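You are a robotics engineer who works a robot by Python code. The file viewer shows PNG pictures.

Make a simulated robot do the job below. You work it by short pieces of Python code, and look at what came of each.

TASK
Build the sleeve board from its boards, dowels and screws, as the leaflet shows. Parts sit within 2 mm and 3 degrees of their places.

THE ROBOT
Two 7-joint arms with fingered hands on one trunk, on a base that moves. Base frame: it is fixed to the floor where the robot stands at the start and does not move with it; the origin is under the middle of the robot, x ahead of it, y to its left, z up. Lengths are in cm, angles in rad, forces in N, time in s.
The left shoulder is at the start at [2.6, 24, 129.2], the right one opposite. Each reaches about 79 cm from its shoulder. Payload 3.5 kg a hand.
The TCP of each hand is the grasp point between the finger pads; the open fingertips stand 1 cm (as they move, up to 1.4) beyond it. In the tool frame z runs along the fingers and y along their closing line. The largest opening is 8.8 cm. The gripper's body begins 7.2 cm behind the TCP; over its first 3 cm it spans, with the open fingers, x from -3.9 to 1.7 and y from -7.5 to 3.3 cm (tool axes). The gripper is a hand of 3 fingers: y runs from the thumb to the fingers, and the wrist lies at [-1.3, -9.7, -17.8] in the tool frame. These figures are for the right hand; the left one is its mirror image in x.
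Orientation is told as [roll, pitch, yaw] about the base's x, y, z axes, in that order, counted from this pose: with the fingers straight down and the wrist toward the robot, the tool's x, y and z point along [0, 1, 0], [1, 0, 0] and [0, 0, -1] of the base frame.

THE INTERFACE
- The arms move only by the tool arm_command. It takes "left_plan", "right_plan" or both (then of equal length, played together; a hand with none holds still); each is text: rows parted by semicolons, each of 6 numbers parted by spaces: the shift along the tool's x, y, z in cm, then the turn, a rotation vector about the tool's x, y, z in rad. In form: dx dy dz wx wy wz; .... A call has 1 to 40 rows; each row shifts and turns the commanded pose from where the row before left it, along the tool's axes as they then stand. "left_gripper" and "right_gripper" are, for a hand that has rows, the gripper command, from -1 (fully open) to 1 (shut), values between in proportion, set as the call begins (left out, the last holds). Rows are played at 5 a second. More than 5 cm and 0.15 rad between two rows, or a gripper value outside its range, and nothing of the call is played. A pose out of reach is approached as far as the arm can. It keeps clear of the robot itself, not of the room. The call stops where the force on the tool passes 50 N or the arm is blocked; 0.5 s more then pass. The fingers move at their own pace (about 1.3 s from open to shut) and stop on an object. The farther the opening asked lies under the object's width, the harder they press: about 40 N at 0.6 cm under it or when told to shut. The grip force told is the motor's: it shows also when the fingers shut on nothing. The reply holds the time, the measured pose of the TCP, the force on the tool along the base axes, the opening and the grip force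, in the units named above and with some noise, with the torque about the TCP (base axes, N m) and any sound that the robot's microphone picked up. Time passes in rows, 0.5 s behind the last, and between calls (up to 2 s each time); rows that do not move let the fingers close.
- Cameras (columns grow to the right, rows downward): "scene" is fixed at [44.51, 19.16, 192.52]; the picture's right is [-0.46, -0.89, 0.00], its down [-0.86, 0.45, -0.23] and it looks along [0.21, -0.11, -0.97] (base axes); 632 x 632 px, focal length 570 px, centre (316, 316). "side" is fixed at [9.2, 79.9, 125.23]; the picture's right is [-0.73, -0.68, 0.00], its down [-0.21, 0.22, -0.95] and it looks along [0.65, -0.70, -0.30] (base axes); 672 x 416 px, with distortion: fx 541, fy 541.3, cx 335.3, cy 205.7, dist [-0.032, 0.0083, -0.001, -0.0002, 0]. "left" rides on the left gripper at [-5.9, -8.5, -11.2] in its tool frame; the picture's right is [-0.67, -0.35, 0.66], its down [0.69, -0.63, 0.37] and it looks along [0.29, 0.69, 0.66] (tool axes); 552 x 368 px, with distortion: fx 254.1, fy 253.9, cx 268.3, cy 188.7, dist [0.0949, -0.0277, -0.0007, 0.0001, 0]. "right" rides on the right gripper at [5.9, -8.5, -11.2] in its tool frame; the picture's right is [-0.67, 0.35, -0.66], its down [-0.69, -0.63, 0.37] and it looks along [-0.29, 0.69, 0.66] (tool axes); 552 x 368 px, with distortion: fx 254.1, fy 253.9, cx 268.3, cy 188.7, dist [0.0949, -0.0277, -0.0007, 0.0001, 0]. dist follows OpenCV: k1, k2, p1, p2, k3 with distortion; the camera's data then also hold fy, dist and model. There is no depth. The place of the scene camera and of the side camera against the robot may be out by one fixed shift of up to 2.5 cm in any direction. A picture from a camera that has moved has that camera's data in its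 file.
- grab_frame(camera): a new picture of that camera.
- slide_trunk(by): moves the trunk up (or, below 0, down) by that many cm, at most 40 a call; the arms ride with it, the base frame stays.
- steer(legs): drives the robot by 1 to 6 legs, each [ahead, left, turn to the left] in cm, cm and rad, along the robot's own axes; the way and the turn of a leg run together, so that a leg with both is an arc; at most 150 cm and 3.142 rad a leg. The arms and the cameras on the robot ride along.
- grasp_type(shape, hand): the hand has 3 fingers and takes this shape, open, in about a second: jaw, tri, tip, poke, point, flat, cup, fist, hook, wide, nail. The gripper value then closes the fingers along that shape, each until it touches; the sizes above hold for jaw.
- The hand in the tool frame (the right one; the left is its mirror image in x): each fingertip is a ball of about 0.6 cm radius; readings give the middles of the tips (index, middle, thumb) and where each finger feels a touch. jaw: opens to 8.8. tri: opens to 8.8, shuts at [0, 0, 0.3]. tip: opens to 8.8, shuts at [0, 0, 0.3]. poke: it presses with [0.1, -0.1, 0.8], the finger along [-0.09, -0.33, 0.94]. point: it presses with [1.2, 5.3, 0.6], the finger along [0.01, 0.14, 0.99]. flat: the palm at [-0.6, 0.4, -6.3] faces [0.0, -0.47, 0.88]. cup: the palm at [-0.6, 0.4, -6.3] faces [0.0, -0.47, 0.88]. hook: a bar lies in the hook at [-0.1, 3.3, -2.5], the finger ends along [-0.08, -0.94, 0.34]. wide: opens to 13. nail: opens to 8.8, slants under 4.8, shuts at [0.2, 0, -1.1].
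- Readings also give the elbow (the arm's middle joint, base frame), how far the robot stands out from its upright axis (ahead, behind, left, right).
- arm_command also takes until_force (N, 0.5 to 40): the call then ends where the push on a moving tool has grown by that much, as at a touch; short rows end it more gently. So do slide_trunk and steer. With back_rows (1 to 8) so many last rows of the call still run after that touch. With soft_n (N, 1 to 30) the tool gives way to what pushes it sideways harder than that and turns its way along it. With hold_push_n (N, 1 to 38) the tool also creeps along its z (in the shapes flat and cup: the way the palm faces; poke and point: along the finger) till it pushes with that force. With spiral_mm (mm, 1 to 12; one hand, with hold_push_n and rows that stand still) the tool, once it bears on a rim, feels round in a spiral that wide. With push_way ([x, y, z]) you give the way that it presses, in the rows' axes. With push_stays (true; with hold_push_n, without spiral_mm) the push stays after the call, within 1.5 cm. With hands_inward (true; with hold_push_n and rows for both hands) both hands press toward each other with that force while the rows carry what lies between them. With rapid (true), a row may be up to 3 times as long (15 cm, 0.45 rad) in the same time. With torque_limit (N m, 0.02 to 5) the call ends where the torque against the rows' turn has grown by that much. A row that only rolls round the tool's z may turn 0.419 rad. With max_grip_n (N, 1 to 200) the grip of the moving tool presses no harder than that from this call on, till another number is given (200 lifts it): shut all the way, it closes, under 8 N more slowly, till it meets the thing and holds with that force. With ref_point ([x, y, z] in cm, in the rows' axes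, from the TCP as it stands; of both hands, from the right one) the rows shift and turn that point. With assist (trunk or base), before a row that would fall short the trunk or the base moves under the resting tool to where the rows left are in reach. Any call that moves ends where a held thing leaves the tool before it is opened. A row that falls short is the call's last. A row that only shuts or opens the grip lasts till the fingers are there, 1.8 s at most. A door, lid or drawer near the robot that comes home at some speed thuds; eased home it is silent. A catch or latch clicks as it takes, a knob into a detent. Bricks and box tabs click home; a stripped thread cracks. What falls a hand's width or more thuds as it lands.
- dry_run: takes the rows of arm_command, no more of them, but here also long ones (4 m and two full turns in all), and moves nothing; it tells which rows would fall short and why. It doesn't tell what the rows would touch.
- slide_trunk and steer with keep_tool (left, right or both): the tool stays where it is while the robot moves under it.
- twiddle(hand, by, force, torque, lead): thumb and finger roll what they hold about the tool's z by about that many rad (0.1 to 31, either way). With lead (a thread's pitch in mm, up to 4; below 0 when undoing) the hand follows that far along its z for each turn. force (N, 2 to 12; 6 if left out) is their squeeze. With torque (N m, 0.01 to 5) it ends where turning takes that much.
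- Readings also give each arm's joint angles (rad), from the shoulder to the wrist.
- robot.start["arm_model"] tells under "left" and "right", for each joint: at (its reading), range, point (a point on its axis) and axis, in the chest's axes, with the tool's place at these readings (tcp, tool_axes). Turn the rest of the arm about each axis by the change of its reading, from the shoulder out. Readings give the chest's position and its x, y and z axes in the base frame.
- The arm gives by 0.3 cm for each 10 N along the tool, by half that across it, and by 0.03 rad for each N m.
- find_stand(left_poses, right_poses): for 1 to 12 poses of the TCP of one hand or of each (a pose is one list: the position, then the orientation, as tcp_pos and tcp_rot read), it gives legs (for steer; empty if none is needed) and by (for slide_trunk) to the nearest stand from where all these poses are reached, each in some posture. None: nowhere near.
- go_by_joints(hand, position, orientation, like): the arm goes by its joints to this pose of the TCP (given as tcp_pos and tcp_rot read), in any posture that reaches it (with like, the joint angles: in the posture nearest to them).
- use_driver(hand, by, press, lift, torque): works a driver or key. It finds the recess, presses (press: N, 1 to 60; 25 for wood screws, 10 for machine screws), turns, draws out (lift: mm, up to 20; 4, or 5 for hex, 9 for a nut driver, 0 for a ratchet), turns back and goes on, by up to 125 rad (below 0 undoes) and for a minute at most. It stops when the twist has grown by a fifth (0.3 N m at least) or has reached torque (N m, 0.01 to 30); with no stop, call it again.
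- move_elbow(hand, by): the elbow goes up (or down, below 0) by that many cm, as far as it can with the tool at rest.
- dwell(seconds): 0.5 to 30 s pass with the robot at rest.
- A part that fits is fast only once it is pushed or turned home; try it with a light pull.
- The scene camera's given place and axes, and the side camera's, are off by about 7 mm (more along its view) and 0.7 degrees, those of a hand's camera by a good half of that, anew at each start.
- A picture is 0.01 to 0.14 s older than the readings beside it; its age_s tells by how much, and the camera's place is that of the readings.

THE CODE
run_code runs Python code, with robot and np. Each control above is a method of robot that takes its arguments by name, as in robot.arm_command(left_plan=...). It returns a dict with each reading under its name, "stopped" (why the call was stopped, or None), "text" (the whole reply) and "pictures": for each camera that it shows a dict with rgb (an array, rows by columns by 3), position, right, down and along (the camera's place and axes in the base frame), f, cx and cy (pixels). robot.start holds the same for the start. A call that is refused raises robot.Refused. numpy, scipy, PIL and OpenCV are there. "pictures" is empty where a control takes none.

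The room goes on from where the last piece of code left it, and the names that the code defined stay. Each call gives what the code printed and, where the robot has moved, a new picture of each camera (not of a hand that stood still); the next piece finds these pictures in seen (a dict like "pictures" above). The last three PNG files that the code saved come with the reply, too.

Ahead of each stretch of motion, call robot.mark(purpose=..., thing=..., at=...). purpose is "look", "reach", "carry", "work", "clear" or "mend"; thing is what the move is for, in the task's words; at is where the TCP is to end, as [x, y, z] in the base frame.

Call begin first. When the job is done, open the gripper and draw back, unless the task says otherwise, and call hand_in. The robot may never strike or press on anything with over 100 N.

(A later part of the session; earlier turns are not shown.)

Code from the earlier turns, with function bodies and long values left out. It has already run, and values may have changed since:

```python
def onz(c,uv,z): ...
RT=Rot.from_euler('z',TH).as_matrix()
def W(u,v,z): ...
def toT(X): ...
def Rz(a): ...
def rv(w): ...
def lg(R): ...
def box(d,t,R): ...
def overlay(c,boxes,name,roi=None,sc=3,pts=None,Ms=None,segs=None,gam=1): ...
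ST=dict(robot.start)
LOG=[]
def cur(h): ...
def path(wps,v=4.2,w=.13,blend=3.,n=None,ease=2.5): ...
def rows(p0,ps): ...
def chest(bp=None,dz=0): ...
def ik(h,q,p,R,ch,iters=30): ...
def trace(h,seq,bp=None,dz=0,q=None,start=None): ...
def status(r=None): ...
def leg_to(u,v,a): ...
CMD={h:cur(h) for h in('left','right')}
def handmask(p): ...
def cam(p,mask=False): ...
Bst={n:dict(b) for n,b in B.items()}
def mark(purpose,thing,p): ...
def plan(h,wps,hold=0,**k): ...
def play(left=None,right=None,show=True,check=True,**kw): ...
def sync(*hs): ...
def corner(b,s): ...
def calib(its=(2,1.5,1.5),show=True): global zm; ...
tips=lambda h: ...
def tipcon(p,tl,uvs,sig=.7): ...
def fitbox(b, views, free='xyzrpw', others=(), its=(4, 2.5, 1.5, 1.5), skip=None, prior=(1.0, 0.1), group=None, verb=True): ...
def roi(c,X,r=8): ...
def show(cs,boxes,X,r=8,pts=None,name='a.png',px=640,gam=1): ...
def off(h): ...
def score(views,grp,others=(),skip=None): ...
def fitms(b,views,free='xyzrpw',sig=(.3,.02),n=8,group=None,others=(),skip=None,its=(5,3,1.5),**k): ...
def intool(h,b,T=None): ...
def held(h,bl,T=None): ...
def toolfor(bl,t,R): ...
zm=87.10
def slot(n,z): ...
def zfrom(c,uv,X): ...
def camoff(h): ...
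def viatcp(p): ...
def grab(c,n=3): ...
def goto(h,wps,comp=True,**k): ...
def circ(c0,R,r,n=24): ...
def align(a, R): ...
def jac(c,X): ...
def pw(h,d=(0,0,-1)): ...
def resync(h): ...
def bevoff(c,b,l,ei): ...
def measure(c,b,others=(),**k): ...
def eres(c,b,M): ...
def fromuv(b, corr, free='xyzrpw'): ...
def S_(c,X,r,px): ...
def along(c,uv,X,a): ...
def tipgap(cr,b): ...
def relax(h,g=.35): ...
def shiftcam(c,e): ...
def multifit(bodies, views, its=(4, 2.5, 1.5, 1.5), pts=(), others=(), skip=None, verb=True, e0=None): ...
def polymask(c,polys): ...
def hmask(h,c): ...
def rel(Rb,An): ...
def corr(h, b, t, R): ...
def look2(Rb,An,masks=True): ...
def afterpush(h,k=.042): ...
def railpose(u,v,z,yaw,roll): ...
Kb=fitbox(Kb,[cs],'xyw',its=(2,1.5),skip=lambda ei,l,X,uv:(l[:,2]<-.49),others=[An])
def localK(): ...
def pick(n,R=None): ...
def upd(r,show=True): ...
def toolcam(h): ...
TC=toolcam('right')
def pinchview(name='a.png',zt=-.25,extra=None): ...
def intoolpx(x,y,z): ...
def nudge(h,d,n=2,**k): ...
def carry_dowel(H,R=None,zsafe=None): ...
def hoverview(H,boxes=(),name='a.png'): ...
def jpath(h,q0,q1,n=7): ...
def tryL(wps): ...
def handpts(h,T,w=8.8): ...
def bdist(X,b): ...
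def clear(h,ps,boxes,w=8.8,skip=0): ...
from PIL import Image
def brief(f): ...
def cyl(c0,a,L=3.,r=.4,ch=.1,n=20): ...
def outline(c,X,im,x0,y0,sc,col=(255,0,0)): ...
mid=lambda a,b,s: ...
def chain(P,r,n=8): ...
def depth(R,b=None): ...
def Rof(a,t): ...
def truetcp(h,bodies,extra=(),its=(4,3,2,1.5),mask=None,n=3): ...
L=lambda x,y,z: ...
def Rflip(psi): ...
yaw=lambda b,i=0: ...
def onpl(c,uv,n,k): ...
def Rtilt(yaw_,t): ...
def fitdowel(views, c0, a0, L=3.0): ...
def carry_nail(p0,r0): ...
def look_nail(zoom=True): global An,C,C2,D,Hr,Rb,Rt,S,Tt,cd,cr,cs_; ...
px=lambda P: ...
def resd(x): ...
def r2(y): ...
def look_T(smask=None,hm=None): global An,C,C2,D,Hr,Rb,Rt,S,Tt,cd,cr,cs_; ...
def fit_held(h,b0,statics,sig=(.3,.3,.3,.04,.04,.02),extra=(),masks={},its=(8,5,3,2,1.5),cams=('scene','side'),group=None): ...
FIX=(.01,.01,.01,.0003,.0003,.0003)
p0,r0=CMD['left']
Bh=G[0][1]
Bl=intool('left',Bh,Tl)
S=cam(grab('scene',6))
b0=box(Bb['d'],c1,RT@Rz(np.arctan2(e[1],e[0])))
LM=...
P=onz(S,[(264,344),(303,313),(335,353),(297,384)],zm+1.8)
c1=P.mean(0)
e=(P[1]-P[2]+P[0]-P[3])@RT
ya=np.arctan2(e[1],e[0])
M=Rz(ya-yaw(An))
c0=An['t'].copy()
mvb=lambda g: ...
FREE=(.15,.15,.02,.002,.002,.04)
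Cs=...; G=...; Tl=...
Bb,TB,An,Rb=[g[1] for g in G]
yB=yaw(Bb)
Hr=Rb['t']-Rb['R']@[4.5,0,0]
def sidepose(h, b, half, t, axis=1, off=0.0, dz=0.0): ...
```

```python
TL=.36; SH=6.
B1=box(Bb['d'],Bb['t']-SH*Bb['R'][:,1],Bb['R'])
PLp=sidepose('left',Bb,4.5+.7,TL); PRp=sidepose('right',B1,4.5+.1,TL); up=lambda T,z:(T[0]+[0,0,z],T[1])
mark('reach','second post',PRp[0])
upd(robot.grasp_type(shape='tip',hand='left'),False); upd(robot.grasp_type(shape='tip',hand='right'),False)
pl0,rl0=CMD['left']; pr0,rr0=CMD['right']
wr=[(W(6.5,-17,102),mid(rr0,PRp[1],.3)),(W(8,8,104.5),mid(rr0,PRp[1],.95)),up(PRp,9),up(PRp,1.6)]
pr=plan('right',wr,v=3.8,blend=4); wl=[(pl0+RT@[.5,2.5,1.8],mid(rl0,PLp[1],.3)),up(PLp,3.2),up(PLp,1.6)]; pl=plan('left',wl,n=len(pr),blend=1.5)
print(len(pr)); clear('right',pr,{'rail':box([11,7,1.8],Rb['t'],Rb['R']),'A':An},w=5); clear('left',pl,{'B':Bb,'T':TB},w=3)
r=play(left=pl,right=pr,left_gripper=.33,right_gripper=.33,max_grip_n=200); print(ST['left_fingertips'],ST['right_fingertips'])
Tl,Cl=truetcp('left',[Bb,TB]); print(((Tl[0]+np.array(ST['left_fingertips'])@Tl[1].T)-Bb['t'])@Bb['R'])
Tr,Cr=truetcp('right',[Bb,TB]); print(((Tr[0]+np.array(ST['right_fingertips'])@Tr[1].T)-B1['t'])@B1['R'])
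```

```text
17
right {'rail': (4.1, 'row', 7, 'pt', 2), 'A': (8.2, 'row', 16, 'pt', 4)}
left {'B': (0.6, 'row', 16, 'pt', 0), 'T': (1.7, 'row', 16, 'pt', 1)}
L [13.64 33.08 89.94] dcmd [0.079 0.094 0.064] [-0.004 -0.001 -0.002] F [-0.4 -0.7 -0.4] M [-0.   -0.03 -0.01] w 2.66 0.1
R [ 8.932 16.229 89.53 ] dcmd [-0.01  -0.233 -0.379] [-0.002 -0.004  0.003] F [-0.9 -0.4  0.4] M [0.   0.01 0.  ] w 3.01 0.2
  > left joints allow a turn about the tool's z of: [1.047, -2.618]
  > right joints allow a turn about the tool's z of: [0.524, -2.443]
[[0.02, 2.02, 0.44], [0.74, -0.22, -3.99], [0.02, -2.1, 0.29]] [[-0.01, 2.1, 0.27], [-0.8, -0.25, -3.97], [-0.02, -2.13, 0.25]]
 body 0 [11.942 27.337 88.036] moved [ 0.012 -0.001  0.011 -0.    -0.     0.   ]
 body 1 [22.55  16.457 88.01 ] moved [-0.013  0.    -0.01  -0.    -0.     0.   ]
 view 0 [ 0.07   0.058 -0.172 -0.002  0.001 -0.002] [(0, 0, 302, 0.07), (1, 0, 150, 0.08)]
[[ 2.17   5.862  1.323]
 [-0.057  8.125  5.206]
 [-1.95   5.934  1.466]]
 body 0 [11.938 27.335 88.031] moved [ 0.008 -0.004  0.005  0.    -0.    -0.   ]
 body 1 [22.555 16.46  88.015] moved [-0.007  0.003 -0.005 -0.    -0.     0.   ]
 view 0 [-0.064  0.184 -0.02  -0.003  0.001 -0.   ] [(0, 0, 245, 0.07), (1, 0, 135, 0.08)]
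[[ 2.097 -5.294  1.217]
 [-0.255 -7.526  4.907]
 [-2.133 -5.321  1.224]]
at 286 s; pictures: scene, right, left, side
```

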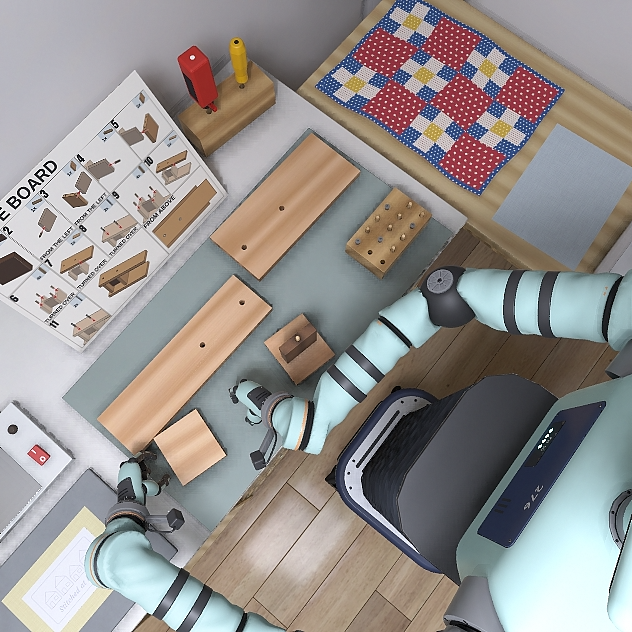

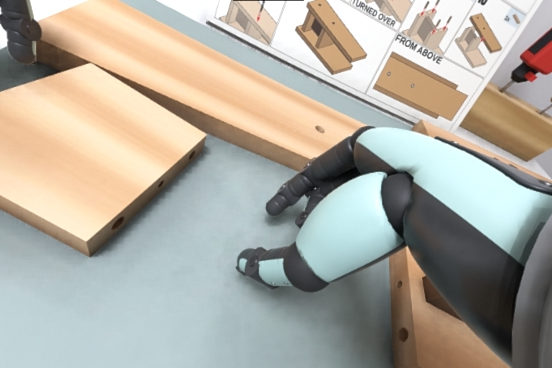

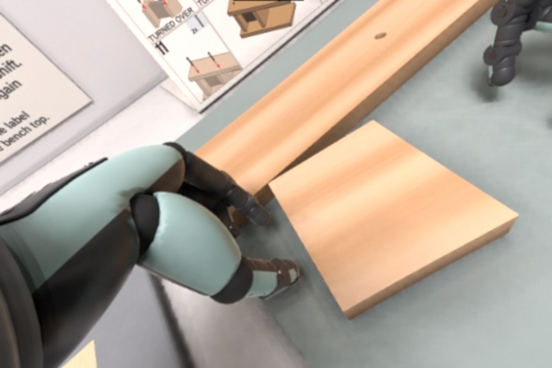

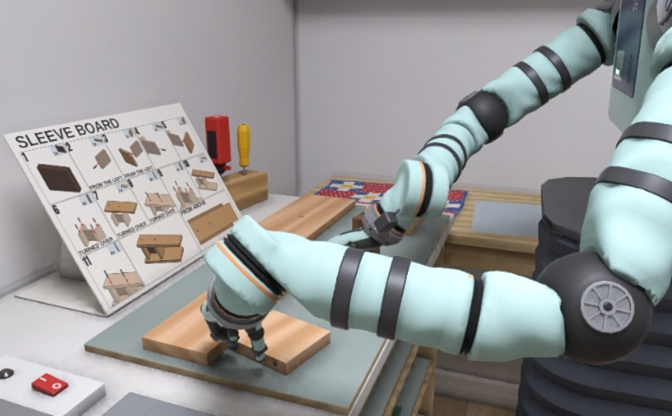

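```python
pl0,rl0=CMD['left']; pr0,rr0=CMD['right']; LB=lambda x,y,z:Bb['R']@np.array([x,y,z],float)
pl=plan('left',[(pl0+LB(-.1,-.2,-1.27),rl0),(pl0+LB(-.1,-6.85,-1.27),rl0)],v=.9,blend=.4,ease=2.5); pr=plan('right',[(pr0+LB(0,0,-1.08),rr0)],n=len(pl))
r=play(left=pl,right=pr,until_force=7); assert not r['stopped']
LM={'left':[[(200,180),(280,200),(305,265),(290,295),(230,300)]],'right':[[(260,190),(320,170),(330,295),(232,275)]]}
G,Cs,Tl=fit_held('left',B1,[(TB,FIX)],sig=FREE,masks=LM,its=(6,4,2,1.5),cams=('right',)); Bb=G[0][1]
T=cur('right'); Rt=Cs[1]['R']@TC['R'].T; Tr=(Cs[1]['t']-Rt@TC['t'],Rt)
for h,T_ in(('left',Tl),('right',Tr)): print(((T_[0]+np.array(ST[h+'_fingertips'])[[0,2]]@T_[1].T)-Bb['t'])@Bb['R'])
Image.fromarray(np.concatenate([overlay(c,[Bb,TB],None,sc=1.5) for c in Cs],1)).save('a.png')
```

```text
L [11.56  26.424 88.65 ] dcmd [-0.062  0.01   0.031] [-0.004 -0.001 -0.002] F [0.1 0.5 0.3] M [ 0.02 -0.05  0.02] w 3.04 0.0
R [ 8.873 16.45  88.48 ] dcmd [-0.069 -0.01  -0.349] [-0.003 -0.003  0.004] F [0.4 0.4 0.5] M [-0.01  0.02  0.01] w 3.01 0.1
  > left_touch: [[-0.49, 2.13, 0.52], -, -]
  > left joints allow a turn about the tool's z of: [1.571, -1.396]
  > right joints allow a turn about the tool's z of: [0.524, -2.443]
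 body 0 [10.405 21.563 88.034] moved [ 0.091  0.003 -0.003  0.001 -0.001  0.019]
 body 1 [22.561 16.457 88.022] moved [-0.001  0.     0.002  0.     0.    -0.   ]
 view 0 [ 0.125  0.034 -0.123 -0.001 -0.     0.001] [(0, 0, 264, 0.07), (1, 0, 124, 0.05)]
 view 1 [ 0.043 -0.05  -0.084 -0.001  0.001  0.001] [(0, 0, 270, 0.07), (1, 0, 120, 0.09)]
[[ 2.082  4.962  0.198]
 [-2.088  5.013  0.223]]
[[ 1.948 -5.328  0.096]
 [-2.281 -5.284  0.11 ]]
at 289 s; pictures: scene, right, left, side, a.png
```

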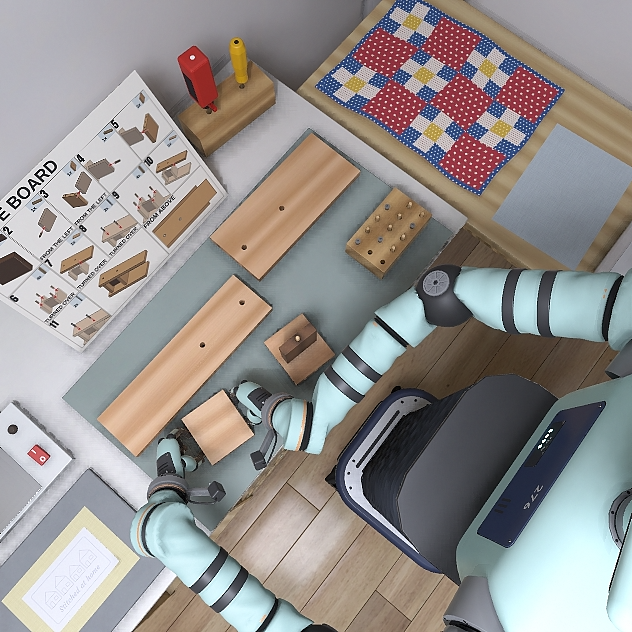

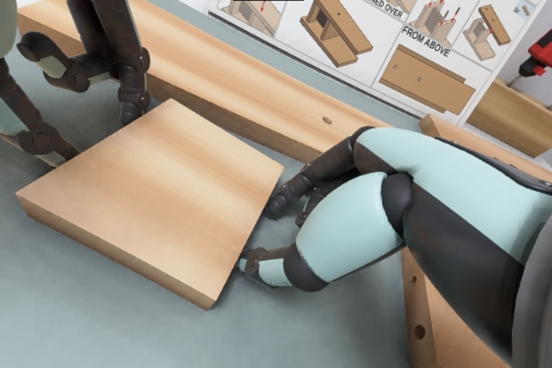

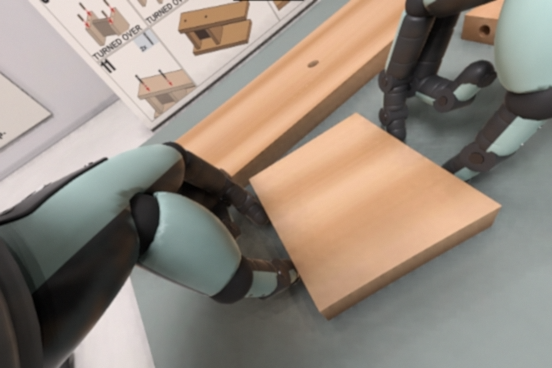

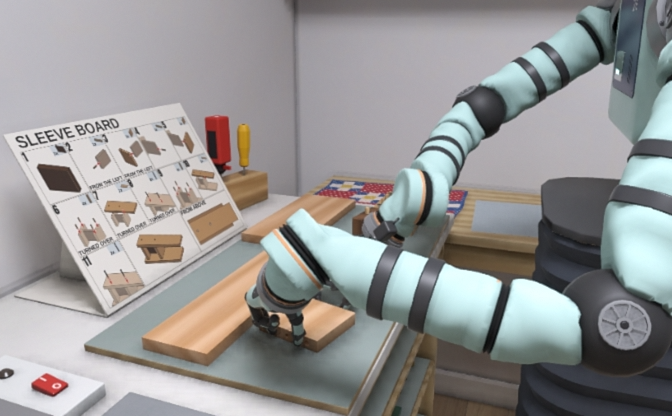

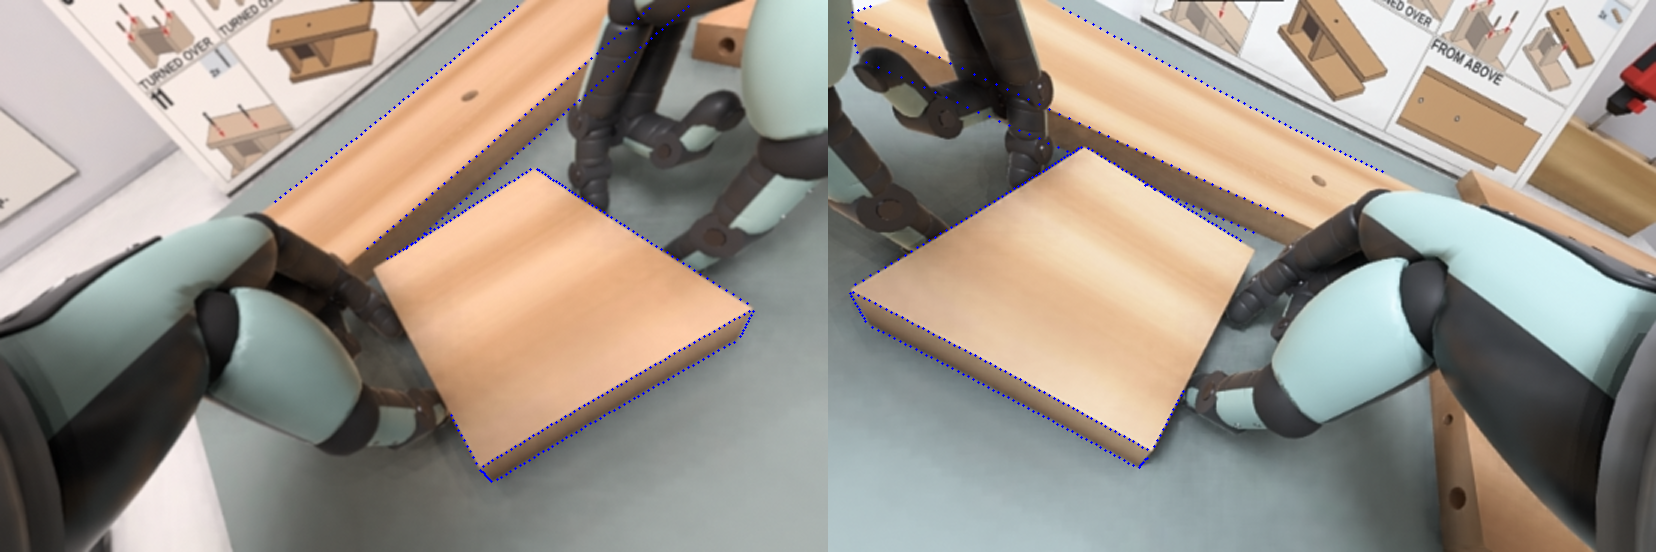

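```python
mark('carry','second post',Hr+[0,0,1.2]-5.1*Bb['R'][:,1])
r=play(left=[CMD['left']]*5,right=[CMD['right']]*5,hands_inward=True,hold_push_n=7); print(ST['left_fingertips'],ST['right_fingertips'],ST.get('left_mean force'),ST.get('right_mean force'))
sq={h:cur(h)[0]-CMD[h][0] for h in('left','right')}
if not r['stopped'] and abs((np.array(ST['left_contact_force'])@Bb['R'])[1])>4:
    r=play(left=plan('left',[up(CMD['left'],2)],v=.7,ease=1.5),right=plan('right',[up(CMD['right'],2)],v=.7,ease=1.5),hands_inward=True,hold_push_n=7)
    print(ST['left_fingertips'],ST['right_fingertips'])
    G,Cs,Tl=fit_held('left',box(Bb['d'],Bb['t']+[0,0,2],Bb['R']),[(TB,FIX)],masks=LM,its=(6,4,2,1.5),cams=('right',)); Bh=G[0][1]
    Image.fromarray(np.concatenate([overlay(c,[Bh,TB],None,sc=1.5) for c in Cs],1)).save('a.png')
```

```text
L [11.537 26.292 88.67 ] dcmd [-0.085 -0.121  0.051] [ 0.003 -0.006  0.005] F [2.9 6.7 0.9] M [ 0.04 -0.07  0.1 ] w 2.85 0.1
R [ 8.943 16.485 88.57 ] dcmd [-0.     0.025 -0.259] [-0.007 -0.006  0.004] F [-2.6 -7.8  1.6] M [-0.07 -0.    0.01] w 2.7 0.0
  > left_touch: [[-0.17, 2.25, 0.85], -, [-0.39, -2.16, 0.42]]
  > right_touch: [[0.33, 2.24, 0.88], -, [0.3, -2.3, 0.56]]
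  > left joints allow a turn about the tool's z of: [1.571, -1.222]
  > right joints allow a turn about the tool's z of: [0.524, -2.269]
[[0.13, 2.09, 0.42], [0.74, -0.22, -3.99], [0.08, -2.12, 0.18]] [[-0.02, 1.92, 0.43], [-0.8, -0.25, -3.97], [-0.09, -2.22, 0.23]] [-0.43, 4.25, 0.5] [0.48, -4.11, 0.25]
L [11.715 26.303 90.67 ] dcmd [ 0.093 -0.11   0.051] [-0.001 -0.004  0.005] F [ 2.   6.  -0.1] M [ 0.09 -0.    0.04] w 2.01 4.4
R [ 8.921 16.484 90.38 ] dcmd [-0.022  0.024 -0.449] [-0.007 -0.003  0.007] F [-3.  -5.2 -1. ] M [-0.02 -0.    0.03] w 3.03 0.1
  > left_touch: [[-0.41, 0.79, 0.71], -, [-0.55, -0.67, 0.11]]
  > right_touch: [[0.37, 2.13, 0.59], -, [0.26, -2.53, 0.62]]
  > left joints allow a turn about the tool's z of: [1.92, -1.222]
  > right joints allow a turn about the tool's z of: [0.524, -2.443]
[[-0.1, 0.78, 0.09], [0.79, -0.34, -4.46], [-0.09, -0.66, -0.14]] [[0.07, 2.1, 0.36], [-0.8, -0.25, -3.97], [-0.02, -2.26, 0.3]]
 body 0 [10.368 21.582 89.846] moved [-0.037  0.019 -0.187  0.05  -0.     0.022]
 body 1 [22.563 16.455 88.02 ] moved [ 0.001 -0.002 -0.    -0.    -0.     0.   ]
 view 0 [-0.1    0.385  0.256  0.006  0.009  0.007] [(0, 0, 162, 0.05), (1, 0, 110, 0.07)]
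 view 1 [-0.003  0.063 -0.139  0.    -0.002 -0.001] [(0, 0, 117, 0.07), (1, 0, 100, 0.1)]
at 292 s; pictures: scene, right, left, side, a.png
```

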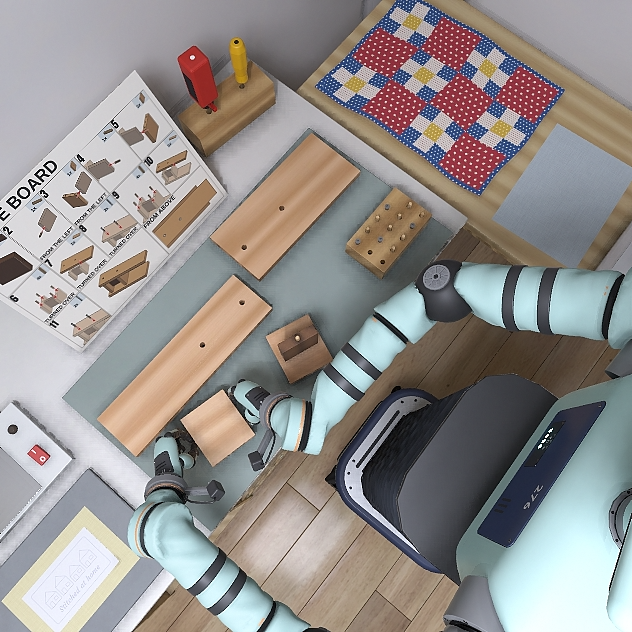

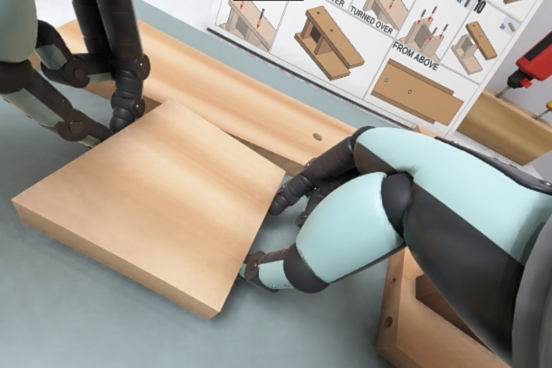

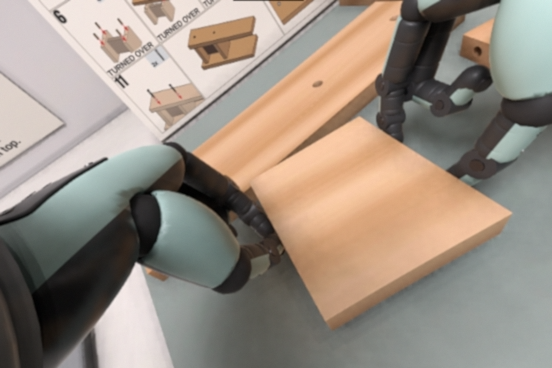

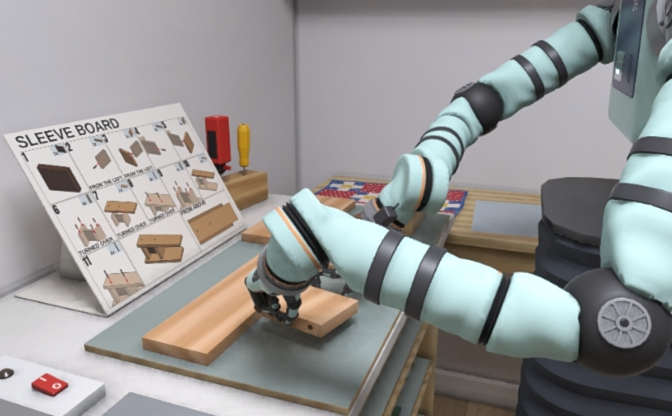

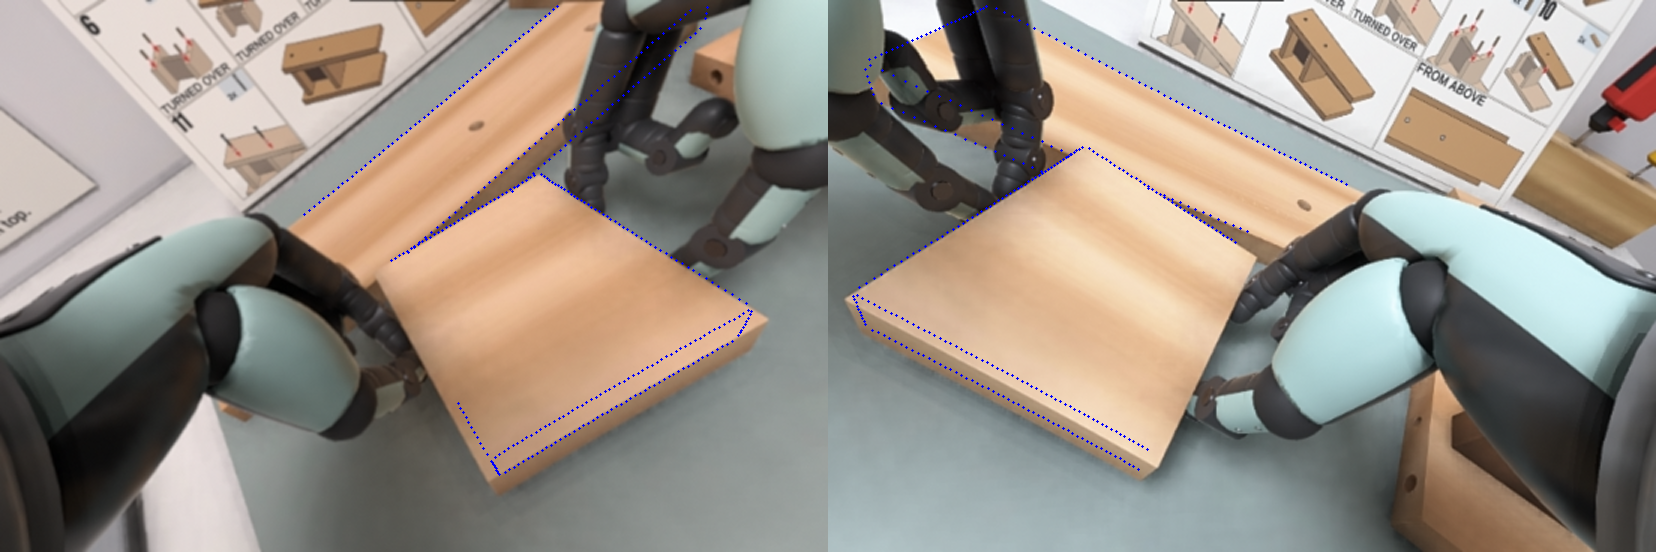

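```python
print(r['text'])
def guessT(S,uvs):
    global An,Rb
    P=onz(S,uvs,zm+1.8); c1=P.mean(0); e=(P[1]-P[2]+P[0]-P[3])@RT; ya=np.arctan2(e[1],e[0])
    M=Rz(ya-yaw(An)); c0=An['t'].copy(); c1[2]=c0[2]; An,Rb=[box(g['d'],c1+M@(g['t']-c0),M@g['R']) for g in(An,Rb)]
S=cam(grab('scene',6)); overlay(S,[],'b.png',roi=(250,295,350,395),sc=8)
b0=fromuv(Bh,[(Cs[0],(-5,-4.5,.9),(767/1.5,319/1.5)),(Cs[0],(5,-4.5,.9),(540/1.5,175/1.5)),(Cs[0],(5,4.5,.9),(376/1.5,270/1.5)),(Cs[0],(-5,4.5,.9),(493/1.5,482/1.5)),(Cs[1],(-5,-4.5,.9),((1160-828)/1.5,468/1.5)),(Cs[1],(5,-4.5,.9),((1258-828)/1.5,259/1.5)),(Cs[1],(5,4.5,.9),((1083-828)/1.5,148/1.5)),(Cs[1],(-5,4.5,.9),((845-828)/1.5,298/1.5))])
LM['scene']=[[(130,500),(158,432),(185,428),(200,468),(225,485),(190,540)],[(230,380),(255,378),(290,400),(360,335),(400,370),(310,455),(255,470),(255,425)]]
G,Cs,Tl=fit_held('left',b0,[(TB,FIX)],masks=LM,its=(4,3,2,1.5),cams=('right','scene')); Bh=G[0][1]; print(lg(Bh['R']@(RT@Rz(yaw(Bh))).T)@RT,yaw(Bh))
T=cur('right'); Rt=Cs[1]['R']@TC['R'].T; Tr=(Cs[1]['t']-Rt@TC['t'],Rt)
for h,T_ in(('left',Tl),('right',Tr)): print(((T_[0]+np.array(ST[h+'_fingertips'])[[0,2]]@T_[1].T)-Bh['t'])@Bh['R'])
Image.fromarray(np.concatenate([overlay(c,[Bh,TB],None,sc=1.5) for c in Cs[:2]],1)).save('a.png')
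```

```text
clock: 292.5
left_tcp_pos: [56.69, 37.49, 90.67]
left_tcp_rot: [-0.36, -0.004, 0.134]
left_contact_force: [-0.5, 6.3, -0.1]
left_ft_torque: [0.08, 0.03, 0.04]
left_grip_width: 2.01
left_gripper_force: 4.4
left_shape: tip
left_fingertips: [[-0.1, 0.78, 0.09], [0.79, -0.34, -4.46], [-0.09, -0.66, -0.14]]
left_touch: [[-0.41, 0.79, 0.71], -, [-0.55, -0.67, 0.11]]
left_joint angles: [0.216, 0.464, 0.005, 1.623, 1.316, -1.433, 0.305]
left_elbow: [19.23, 33.02, 102.86]
right_tcp_pos: [57.96, 27.36, 90.38]
right_tcp_rot: [0.354, -0.005, 0.136]
right_contact_force: [-0.7, -5.9, -1.0]
right_ft_torque: [-0.02, -0.01, 0.03]
right_grip_width: 3.03
right_gripper_force: 0.1
right_shape: tip
right_fingertips: [[0.07, 2.1, 0.36], [-0.8, -0.25, -3.97], [-0.02, -2.26, 0.3]]
right_touch: [[0.37, 2.13, 0.59], -, [0.26, -2.53, 0.62]]
right_joint angles: [1.094, -0.031, -1.436, 1.223, 0.738, -1.517, 2.529]
right_elbow: [56.37, -8.88, 113.6]
left joints allow a turn about the tool's z of: [1.92, -1.222]
right joints allow a turn about the tool's z of: [0.524, -2.443]
trunk travel left (down, up): [-36.3, 9.2]
robot x, y, heading: [24.46, -5.98, 0.414]
stands out: [51.2, 25.3, 43.5, 30.9]
chest position: [22.63, -6.16, 128.97]
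chest axes: [[0.9154, 0.4016, -0.0259], [-0.4018, 0.9157, -0.0015], [0.0231, 0.0118, 0.9997]]
 pts rms 2.44
 body 0 [10.032 21.507 90.115] moved [-0.057 -0.132  0.25   0.006  0.003 -0.004]
 body 1 [22.563 16.457 88.022] moved [ 0.     0.     0.002  0.    -0.    -0.   ]
 view 0 [ 0.023 -0.022 -0.103 -0.     0.001 -0.002] [(0, 0, 272, 0.07), (1, 0, 112, 0.04)]
 view 1 [ 0.022 -0.001  0.017  0.     0.003  0.   ] [(0, 0, 246, 0.04), (1, 0, 101, 0.07)]
 view 2 [-0.003 -0.    -0.035 -0.     0.     0.   ] [(0, 0, 45, 0.09), (1, 0, 120, 0.06)]
[ 0.036 -0.014  0.   ] -0.24133378578526432
[[ 1.28   4.882  0.198]
 [-0.156  5.021  0.408]]
[[ 2.217 -5.006  0.133]
 [-2.144 -5.002  0.169]]
at 292 s; pictures: b.png, a.png
```

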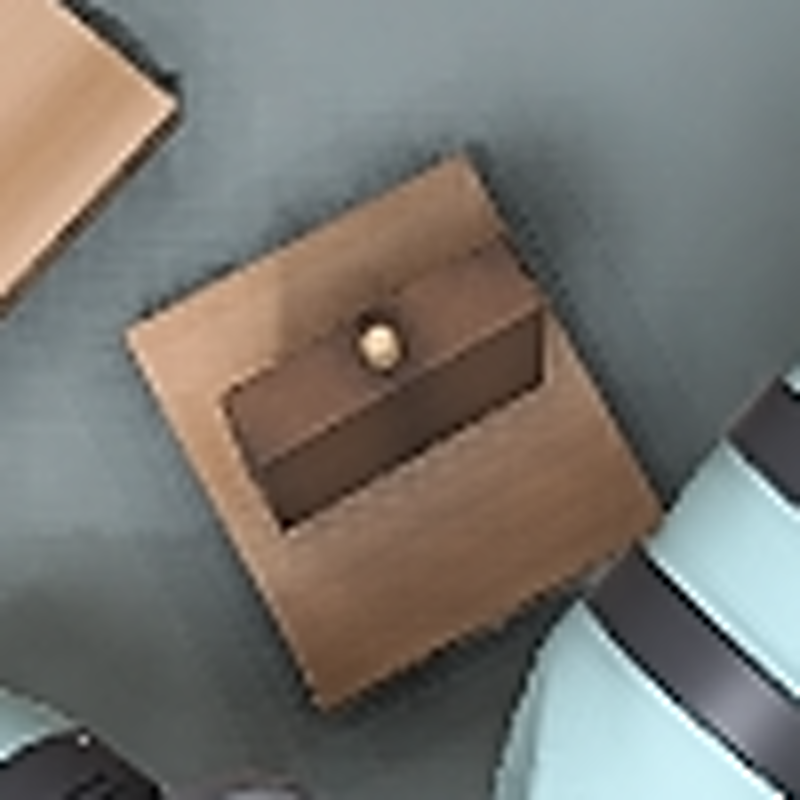

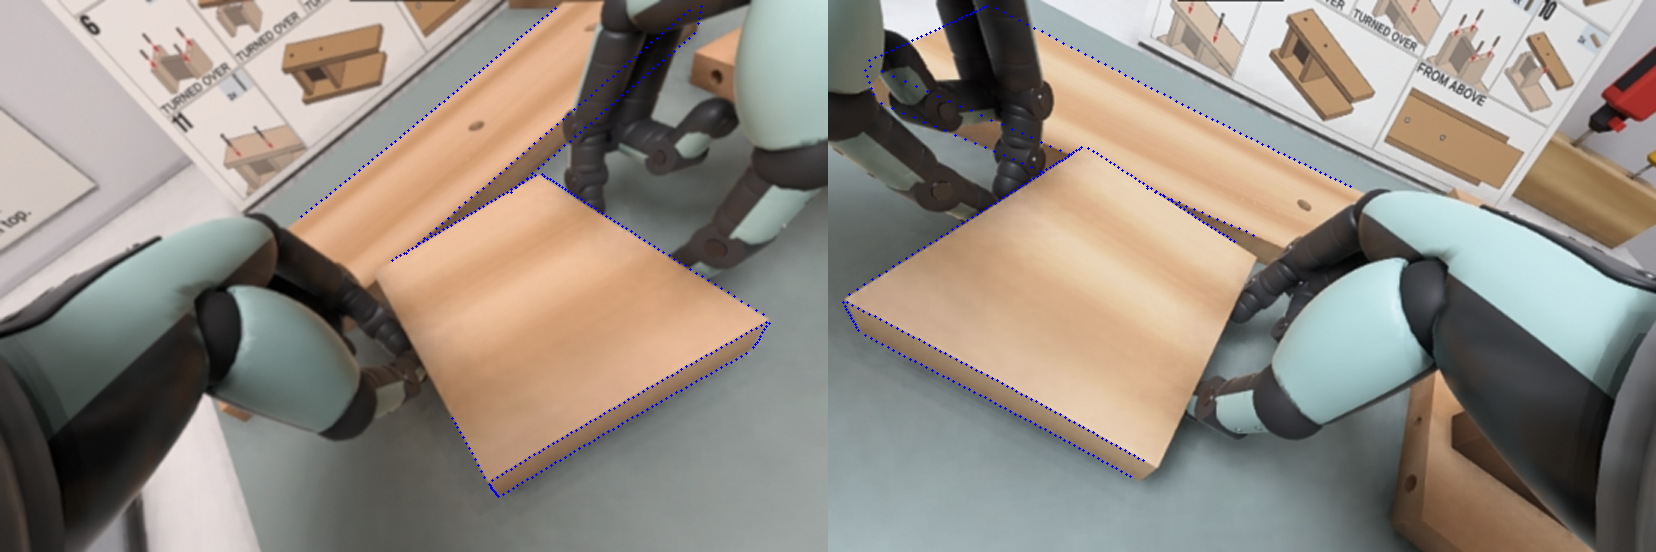

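```python
guessT(Cs[2],np.array([(127,332),(462,153),(665,520),(322,711)])/8+[250,295])
G,C_=multifit([(An,[An],FREE),(Rb,[Rb],FREE)],[Cs[2]],its=(4,3,2,1.5)); An,Rb=G[0][1],G[1][1]; Hr=Rb['t']-Rb['R']@[4.5,0,0]; Hr[2]=97.94; yR=yaw(Rb,2)-np.pi; print(yaw(An),yR,toT(Hr))
def carry2(b,wps,hold=0,**k):
    # both hands move rigidly with the board b through the board poses wps
    bs=path([(b['t'],b['R'])]+list(wps),**k); bs=bs+[bs[-1]]*hold; out={}
    for h in('left','right'):
        p,R=CMD[h]; out[h]=[(t+Q@b['R'].T@(p-b['t']),Q@b['R'].T@R) for t,Q in bs]
    return out
Rg=RT@Rz(yR); tg=np.r_[Hr[:2],100.45]
P2=carry2(Bh,[(Bh['t']+RT@[-.3,-1.5,6],mid(Bh['R'],Rg,.3)),(W(9.2,14.5,101.9),mid(Bh['R'],Rg,.6)),(tg+RT@[.2,1.5,1.2],Rg),(tg,Rg)],v=2.4,blend=2.5,ease=3)
print(len(P2['left'])); clear('right',P2['right'],{'rail':box([11.2,7,1.8],Rb['t'],Rb['R']),'A':An},w=3)
r=play(**P2,hands_inward=True,hold_push_n=7); print(ST['left_fingertips'],ST['right_fingertips'])
```

```text
body 0 [ 8.082  1.327 88.013] moved [-0.025 -0.014  0.     0.     0.     0.008]
 body 1 [ 8.125  1.32  93.421] moved [-0.014  0.005  0.     0.     0.     0.003]
 view 0 [ 0.003  0.001 -0.001  0.    -0.     0.   ] [(0, 0, 41, 0.05), (1, 0, 69, 0.05)]
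-0.39013624041107414 -0.36356750991496956 [ 8.142  1.333 97.94 ]
15
right {'rail': (2.1, 'row', 14, 'pt', 2), 'A': (8.4, 'row', 0, 'pt', 4)}
STOPPED: stopped in row 9 (left hand): the held thing left the tool; the commanded pose is now the measured one
L [ 11.232  20.413 101.11 ] dcmd [ 0.906 14.391  0.356] [ 0.014 -0.012  0.061] F [0.4 0.6 0.9] M [-0.06  0.01  0.01] w 2.82 0.0
R [  7.644  10.311 101.26 ] dcmd [ 1.184 13.827 -0.1  ] [ 0.019 -0.013  0.061] F [ 0.1 -0.4 -0.3] M [-0.01  0.03  0.  ] w 2.96 0.0
  > left joints allow a turn about the tool's z of: [1.92, -1.396]
  > right joints allow a turn about the tool's z of: [0.524, -4.189]
  > stopped in row 9 (left hand): the held thing left the tool; the commanded pose is now the measured one
[[-0.05, 2.15, 0.4], [0.67, -0.28, -4.09], [-0.01, -2.16, 0.22]] [[0.07, 2.1, 0.36], [-0.7, -0.4, -4.0], [0.02, -2.06, 0.15]]
at 295 s; pictures: scene, right, left, side
```

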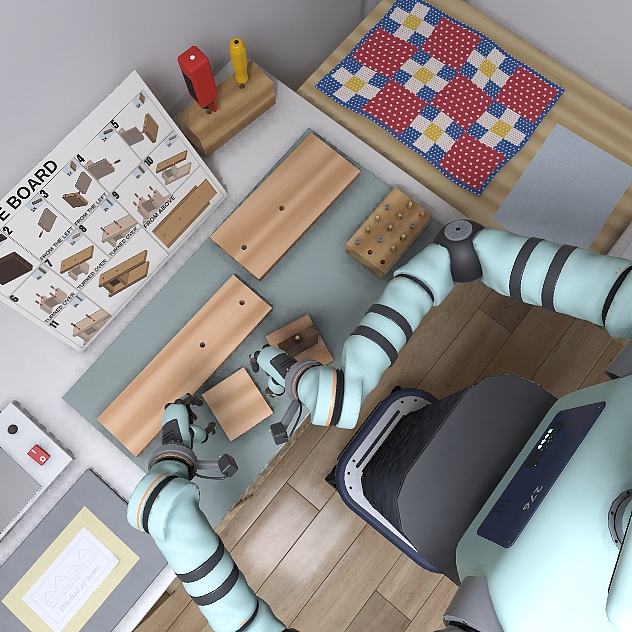

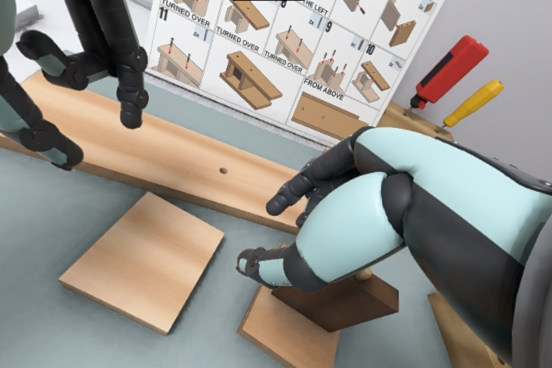

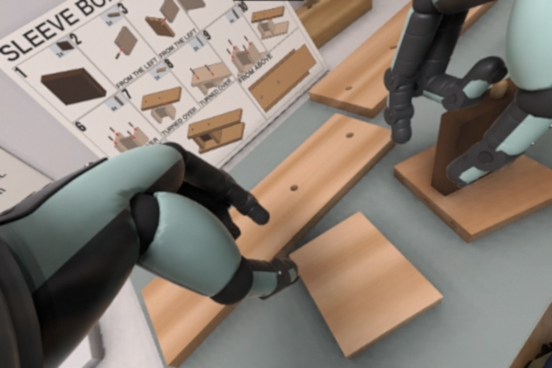

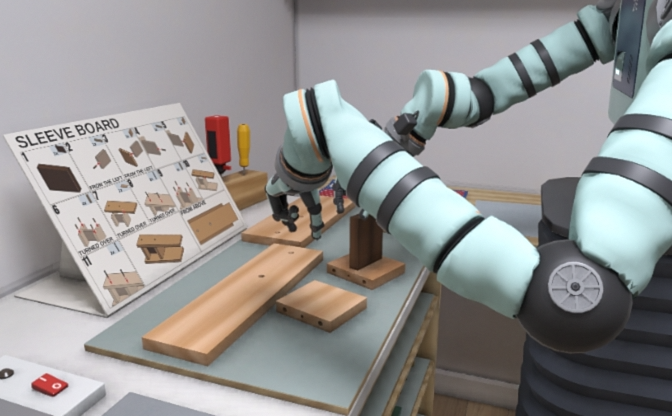

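```python
sync(); status()
cs_=grab('scene',6); cd=grab('side',6); cl=grab('left',3); cr=grab('right',3)
S=cam(cs_); D=cam(cd)
o=overlay(S,[An,Rb,TB,Bst['F'],Kb],'a.png',roi=(100,150,560,560),sc=2.5)
o=overlay(D,[An,Rb,TB,Bst['F'],Kb],'b.png',sc=2)
Image.fromarray(np.concatenate([cl['rgb'],cr['rgb']],1)).save('c.png')
print(ST['left_fingertips'],ST['right_fingertips'])
```

```text
L [ 11.232  20.413 101.11 ] dcmd [0. 0. 0.] [0. 0. 0.] F [0.4 0.6 0.9] M [-0.06  0.01  0.01] w 2.82 0.0
R [  7.644  10.311 101.26 ] dcmd [0. 0. 0.] [0. 0. 0.] F [ 0.1 -0.4 -0.3] M [-0.01  0.03  0.  ] w 2.96 0.0
[[-0.05, 2.15, 0.4], [0.67, -0.28, -4.09], [-0.01, -2.16, 0.22]] [[0.07, 2.1, 0.36], [-0.7, -0.4, -4.0], [0.02, -2.06, 0.15]]
at 295 s; pictures: a.png, b.png, c.png
```

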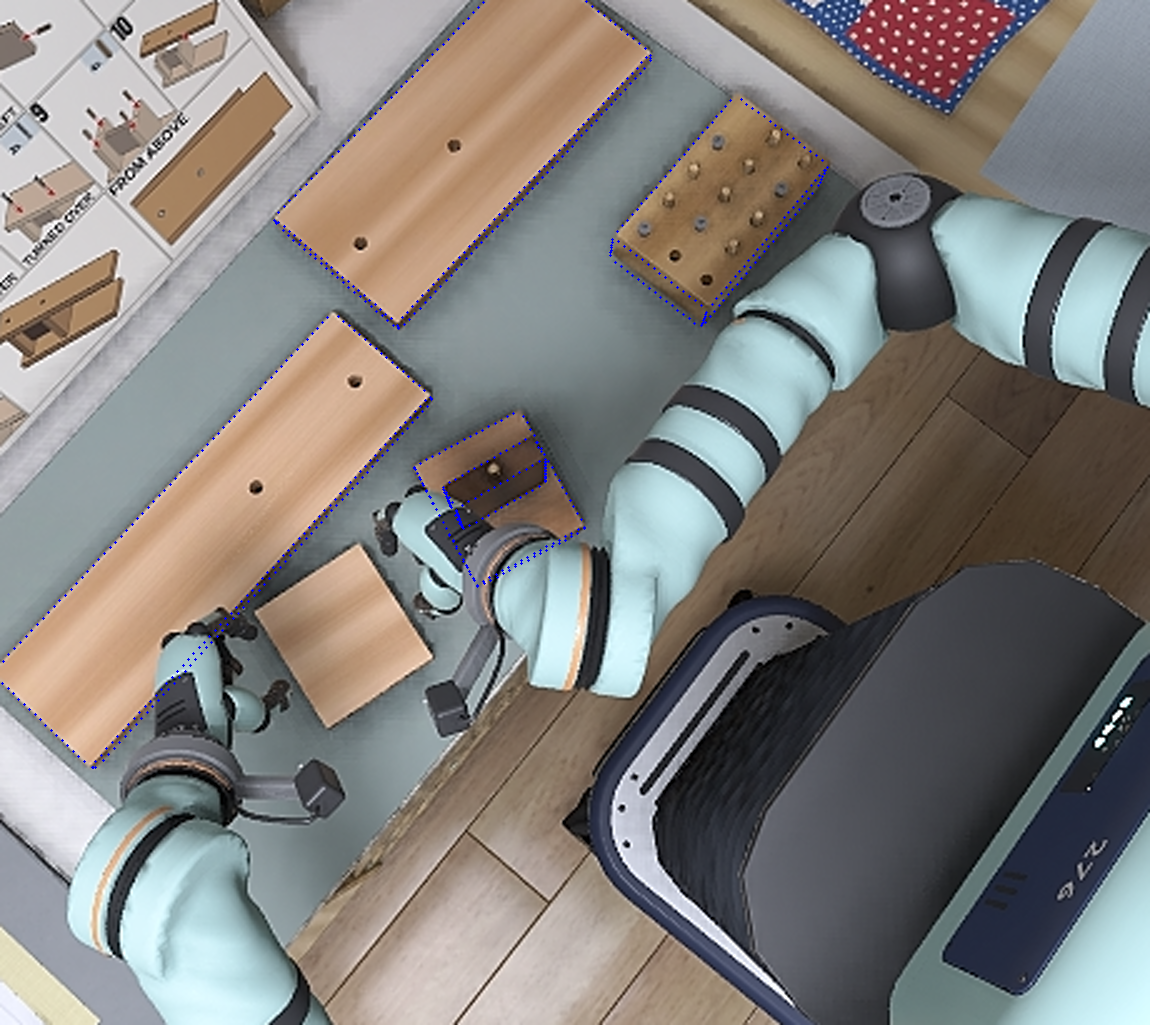

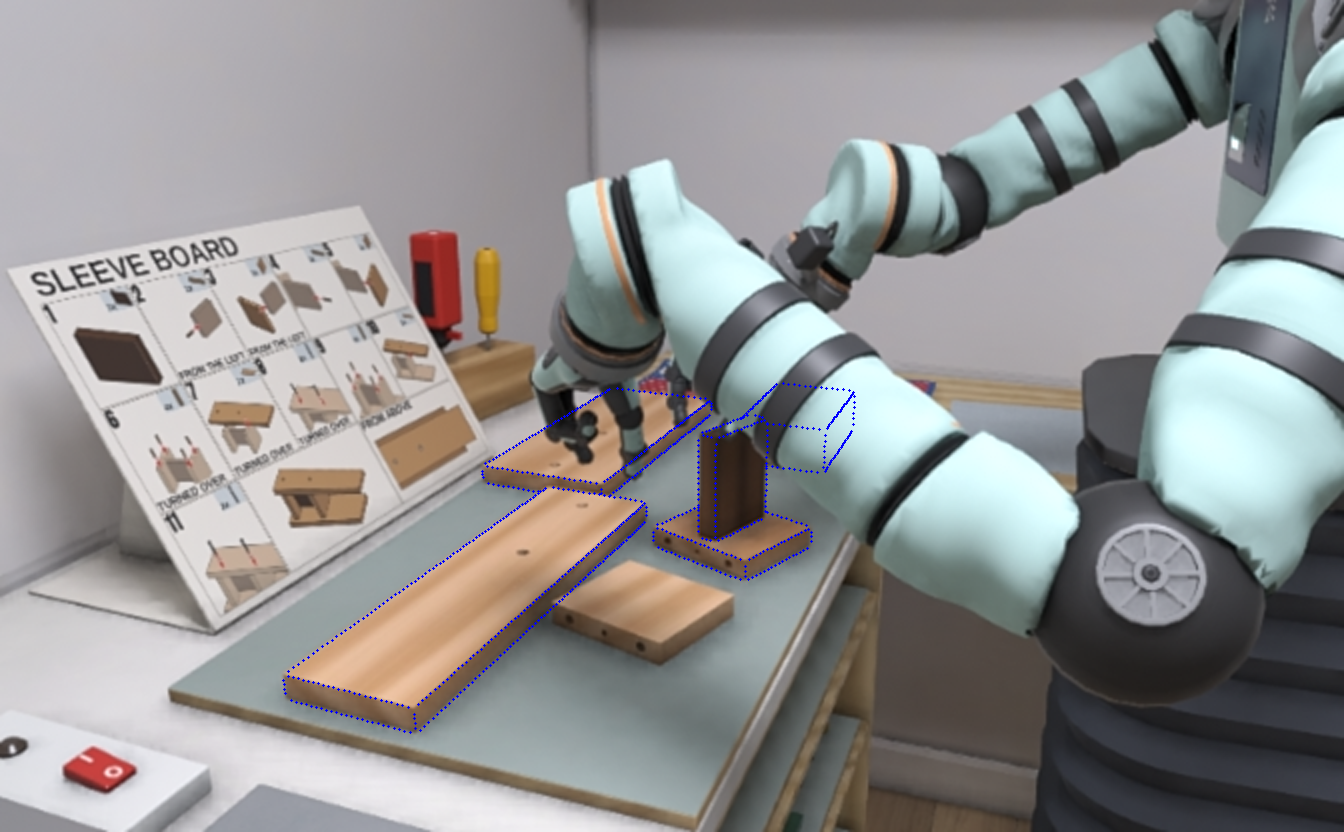

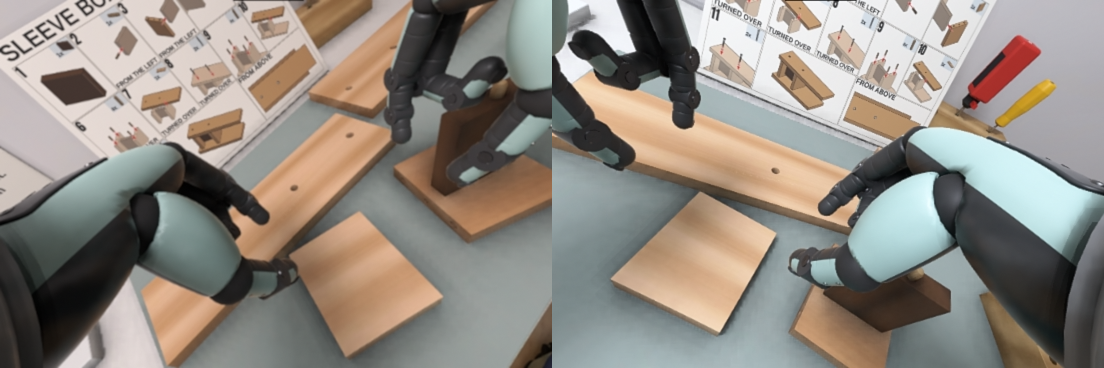

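```python
print(Bb['d'],toT(Bb['t']),Bb['R'].T@RT)
P=onz(S,[(202,392),(243,367),(273,413),(231,441)],zm+1.8); print(toT(P),[np.linalg.norm(P[i]-P[i-1]) for i in range(4)])
c1=P.mean(0); e=(P[0]-P[3]+P[1]-P[2])@RT; ya=np.arctan2(e[1],e[0]); c1[2]=zm+.9
Bb=box([10,9,1.8],c1,RT@Rz(ya))
L_=cam(cl); L_['sig']=(.15,.005); L_['mask']=hmask('left',L_)
C=cam(cr); C['sig']=(.15,.005); C['mask']=hmask('right',C)|polymask(C,[[(0,0),(160,0),(160,135),(100,135),(90,180),(0,140)]])
L_['mask']|=polymask(L_,[[(380,0),(552,0),(552,160),(440,195),(380,150)]])
D['mask']=polymask(D,[[(260,70),(672,70),(672,416),(520,416),(370,215),(260,240)]])
S['mask']=polymask(S,[[(245,340),(275,340),(300,355),(420,300),(420,450),(270,450),(265,400)],[(120,390),(205,390),(215,420),(240,450),(240,560),(120,560)]])
G,Cs=multifit([(Bb,[Bb],(.3,.3,.02,.002,.002,.04)),(An,[An],(.1,.1,.02,.002,.002,.02)),(Rb,[Rb],(.1,.1,.03,.003,.003,.02)),(TB,[TB],(.03,.03,.01,.0005,.0005,.002))],[S,D,C,L_],its=(6,4,3,2,1.5))
Bb,An,Rb,TB=[g[1] for g in G]; Bst['T']=TB
print(toT(Bb['t']),yaw(Bb),toT(An['t']),yaw(An),yaw(Rb,2)-np.pi,toT(TB['t']),yaw(TB))
show(Cs,[Bb,An,Rb,TB],Bb['t']+RT@[0,-5,0],r=15,px=480)
```

```text
[9.992 9.014 1.8  ] [10.405 21.563 88.034] [[ 0.968 -0.251  0.003]
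 [ 0.251  0.968 -0.001]
 [-0.002  0.002  1.   ]]
[[16.729 18.693 88.913]
 [13.939 10.531 88.913]
 [ 4.291 13.436 88.913]
 [ 6.92  21.927 88.913]] [np.float64(10.328924985501908), np.float64(8.6258994577567), np.float64(10.076431547229351), np.float64(8.888731381779591)]
 body 0 [10.34  16.288 88.029] moved [-0.129  0.141  0.016 -0.002 -0.003  0.009]
 body 1 [ 8.104  1.399 88.012] moved [ 0.022  0.072 -0.001  0.     0.001  0.001]
 body 2 [ 8.128  1.398 93.408] moved [ 0.003  0.078 -0.013  0.001 -0.002  0.006]
 body 3 [22.535 16.471 88.025] moved [-0.028  0.014  0.004 -0.    -0.001 -0.001]
 view 0 [-0.002  0.014 -0.057  0.     0.     0.   ] [(0, 0, 27, 0.07), (1, 0, 32, 0.18), (2, 0, 60, 0.16), (3, 0, 107, 0.08)]
 view 1 [ 0.034 -0.071 -0.038  0.     0.001 -0.   ] [(0, 0, 159, 0.13), (1, 0, 122, 0.08), (2, 0, 72, 0.1), (3, 0, 319, 0.17)]
 view 2 [ 0.1    0.124 -0.097 -0.002  0.003 -0.002] [(0, 0, 188, 0.06), (1, 0, 43, 0.1), (2, 0, 79, 0.06), (3, 0, 140, 0.09)]
 view 3 [ 0.118 -0.043 -0.054 -0.    -0.002 -0.003] [(0, 0, 161, 0.07), (1, 0, 118, 0.08), (2, 0, 4, 0.23), (3, 0, 189, 0.07)]
[10.34  16.288 88.029] -0.2961752352203423 [ 8.104  1.399 88.012] -0.38923693640927864 -0.3578135138248357 [22.535 16.471 88.025] -0.03418360745301426
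at 295 s; pictures: a.png
```

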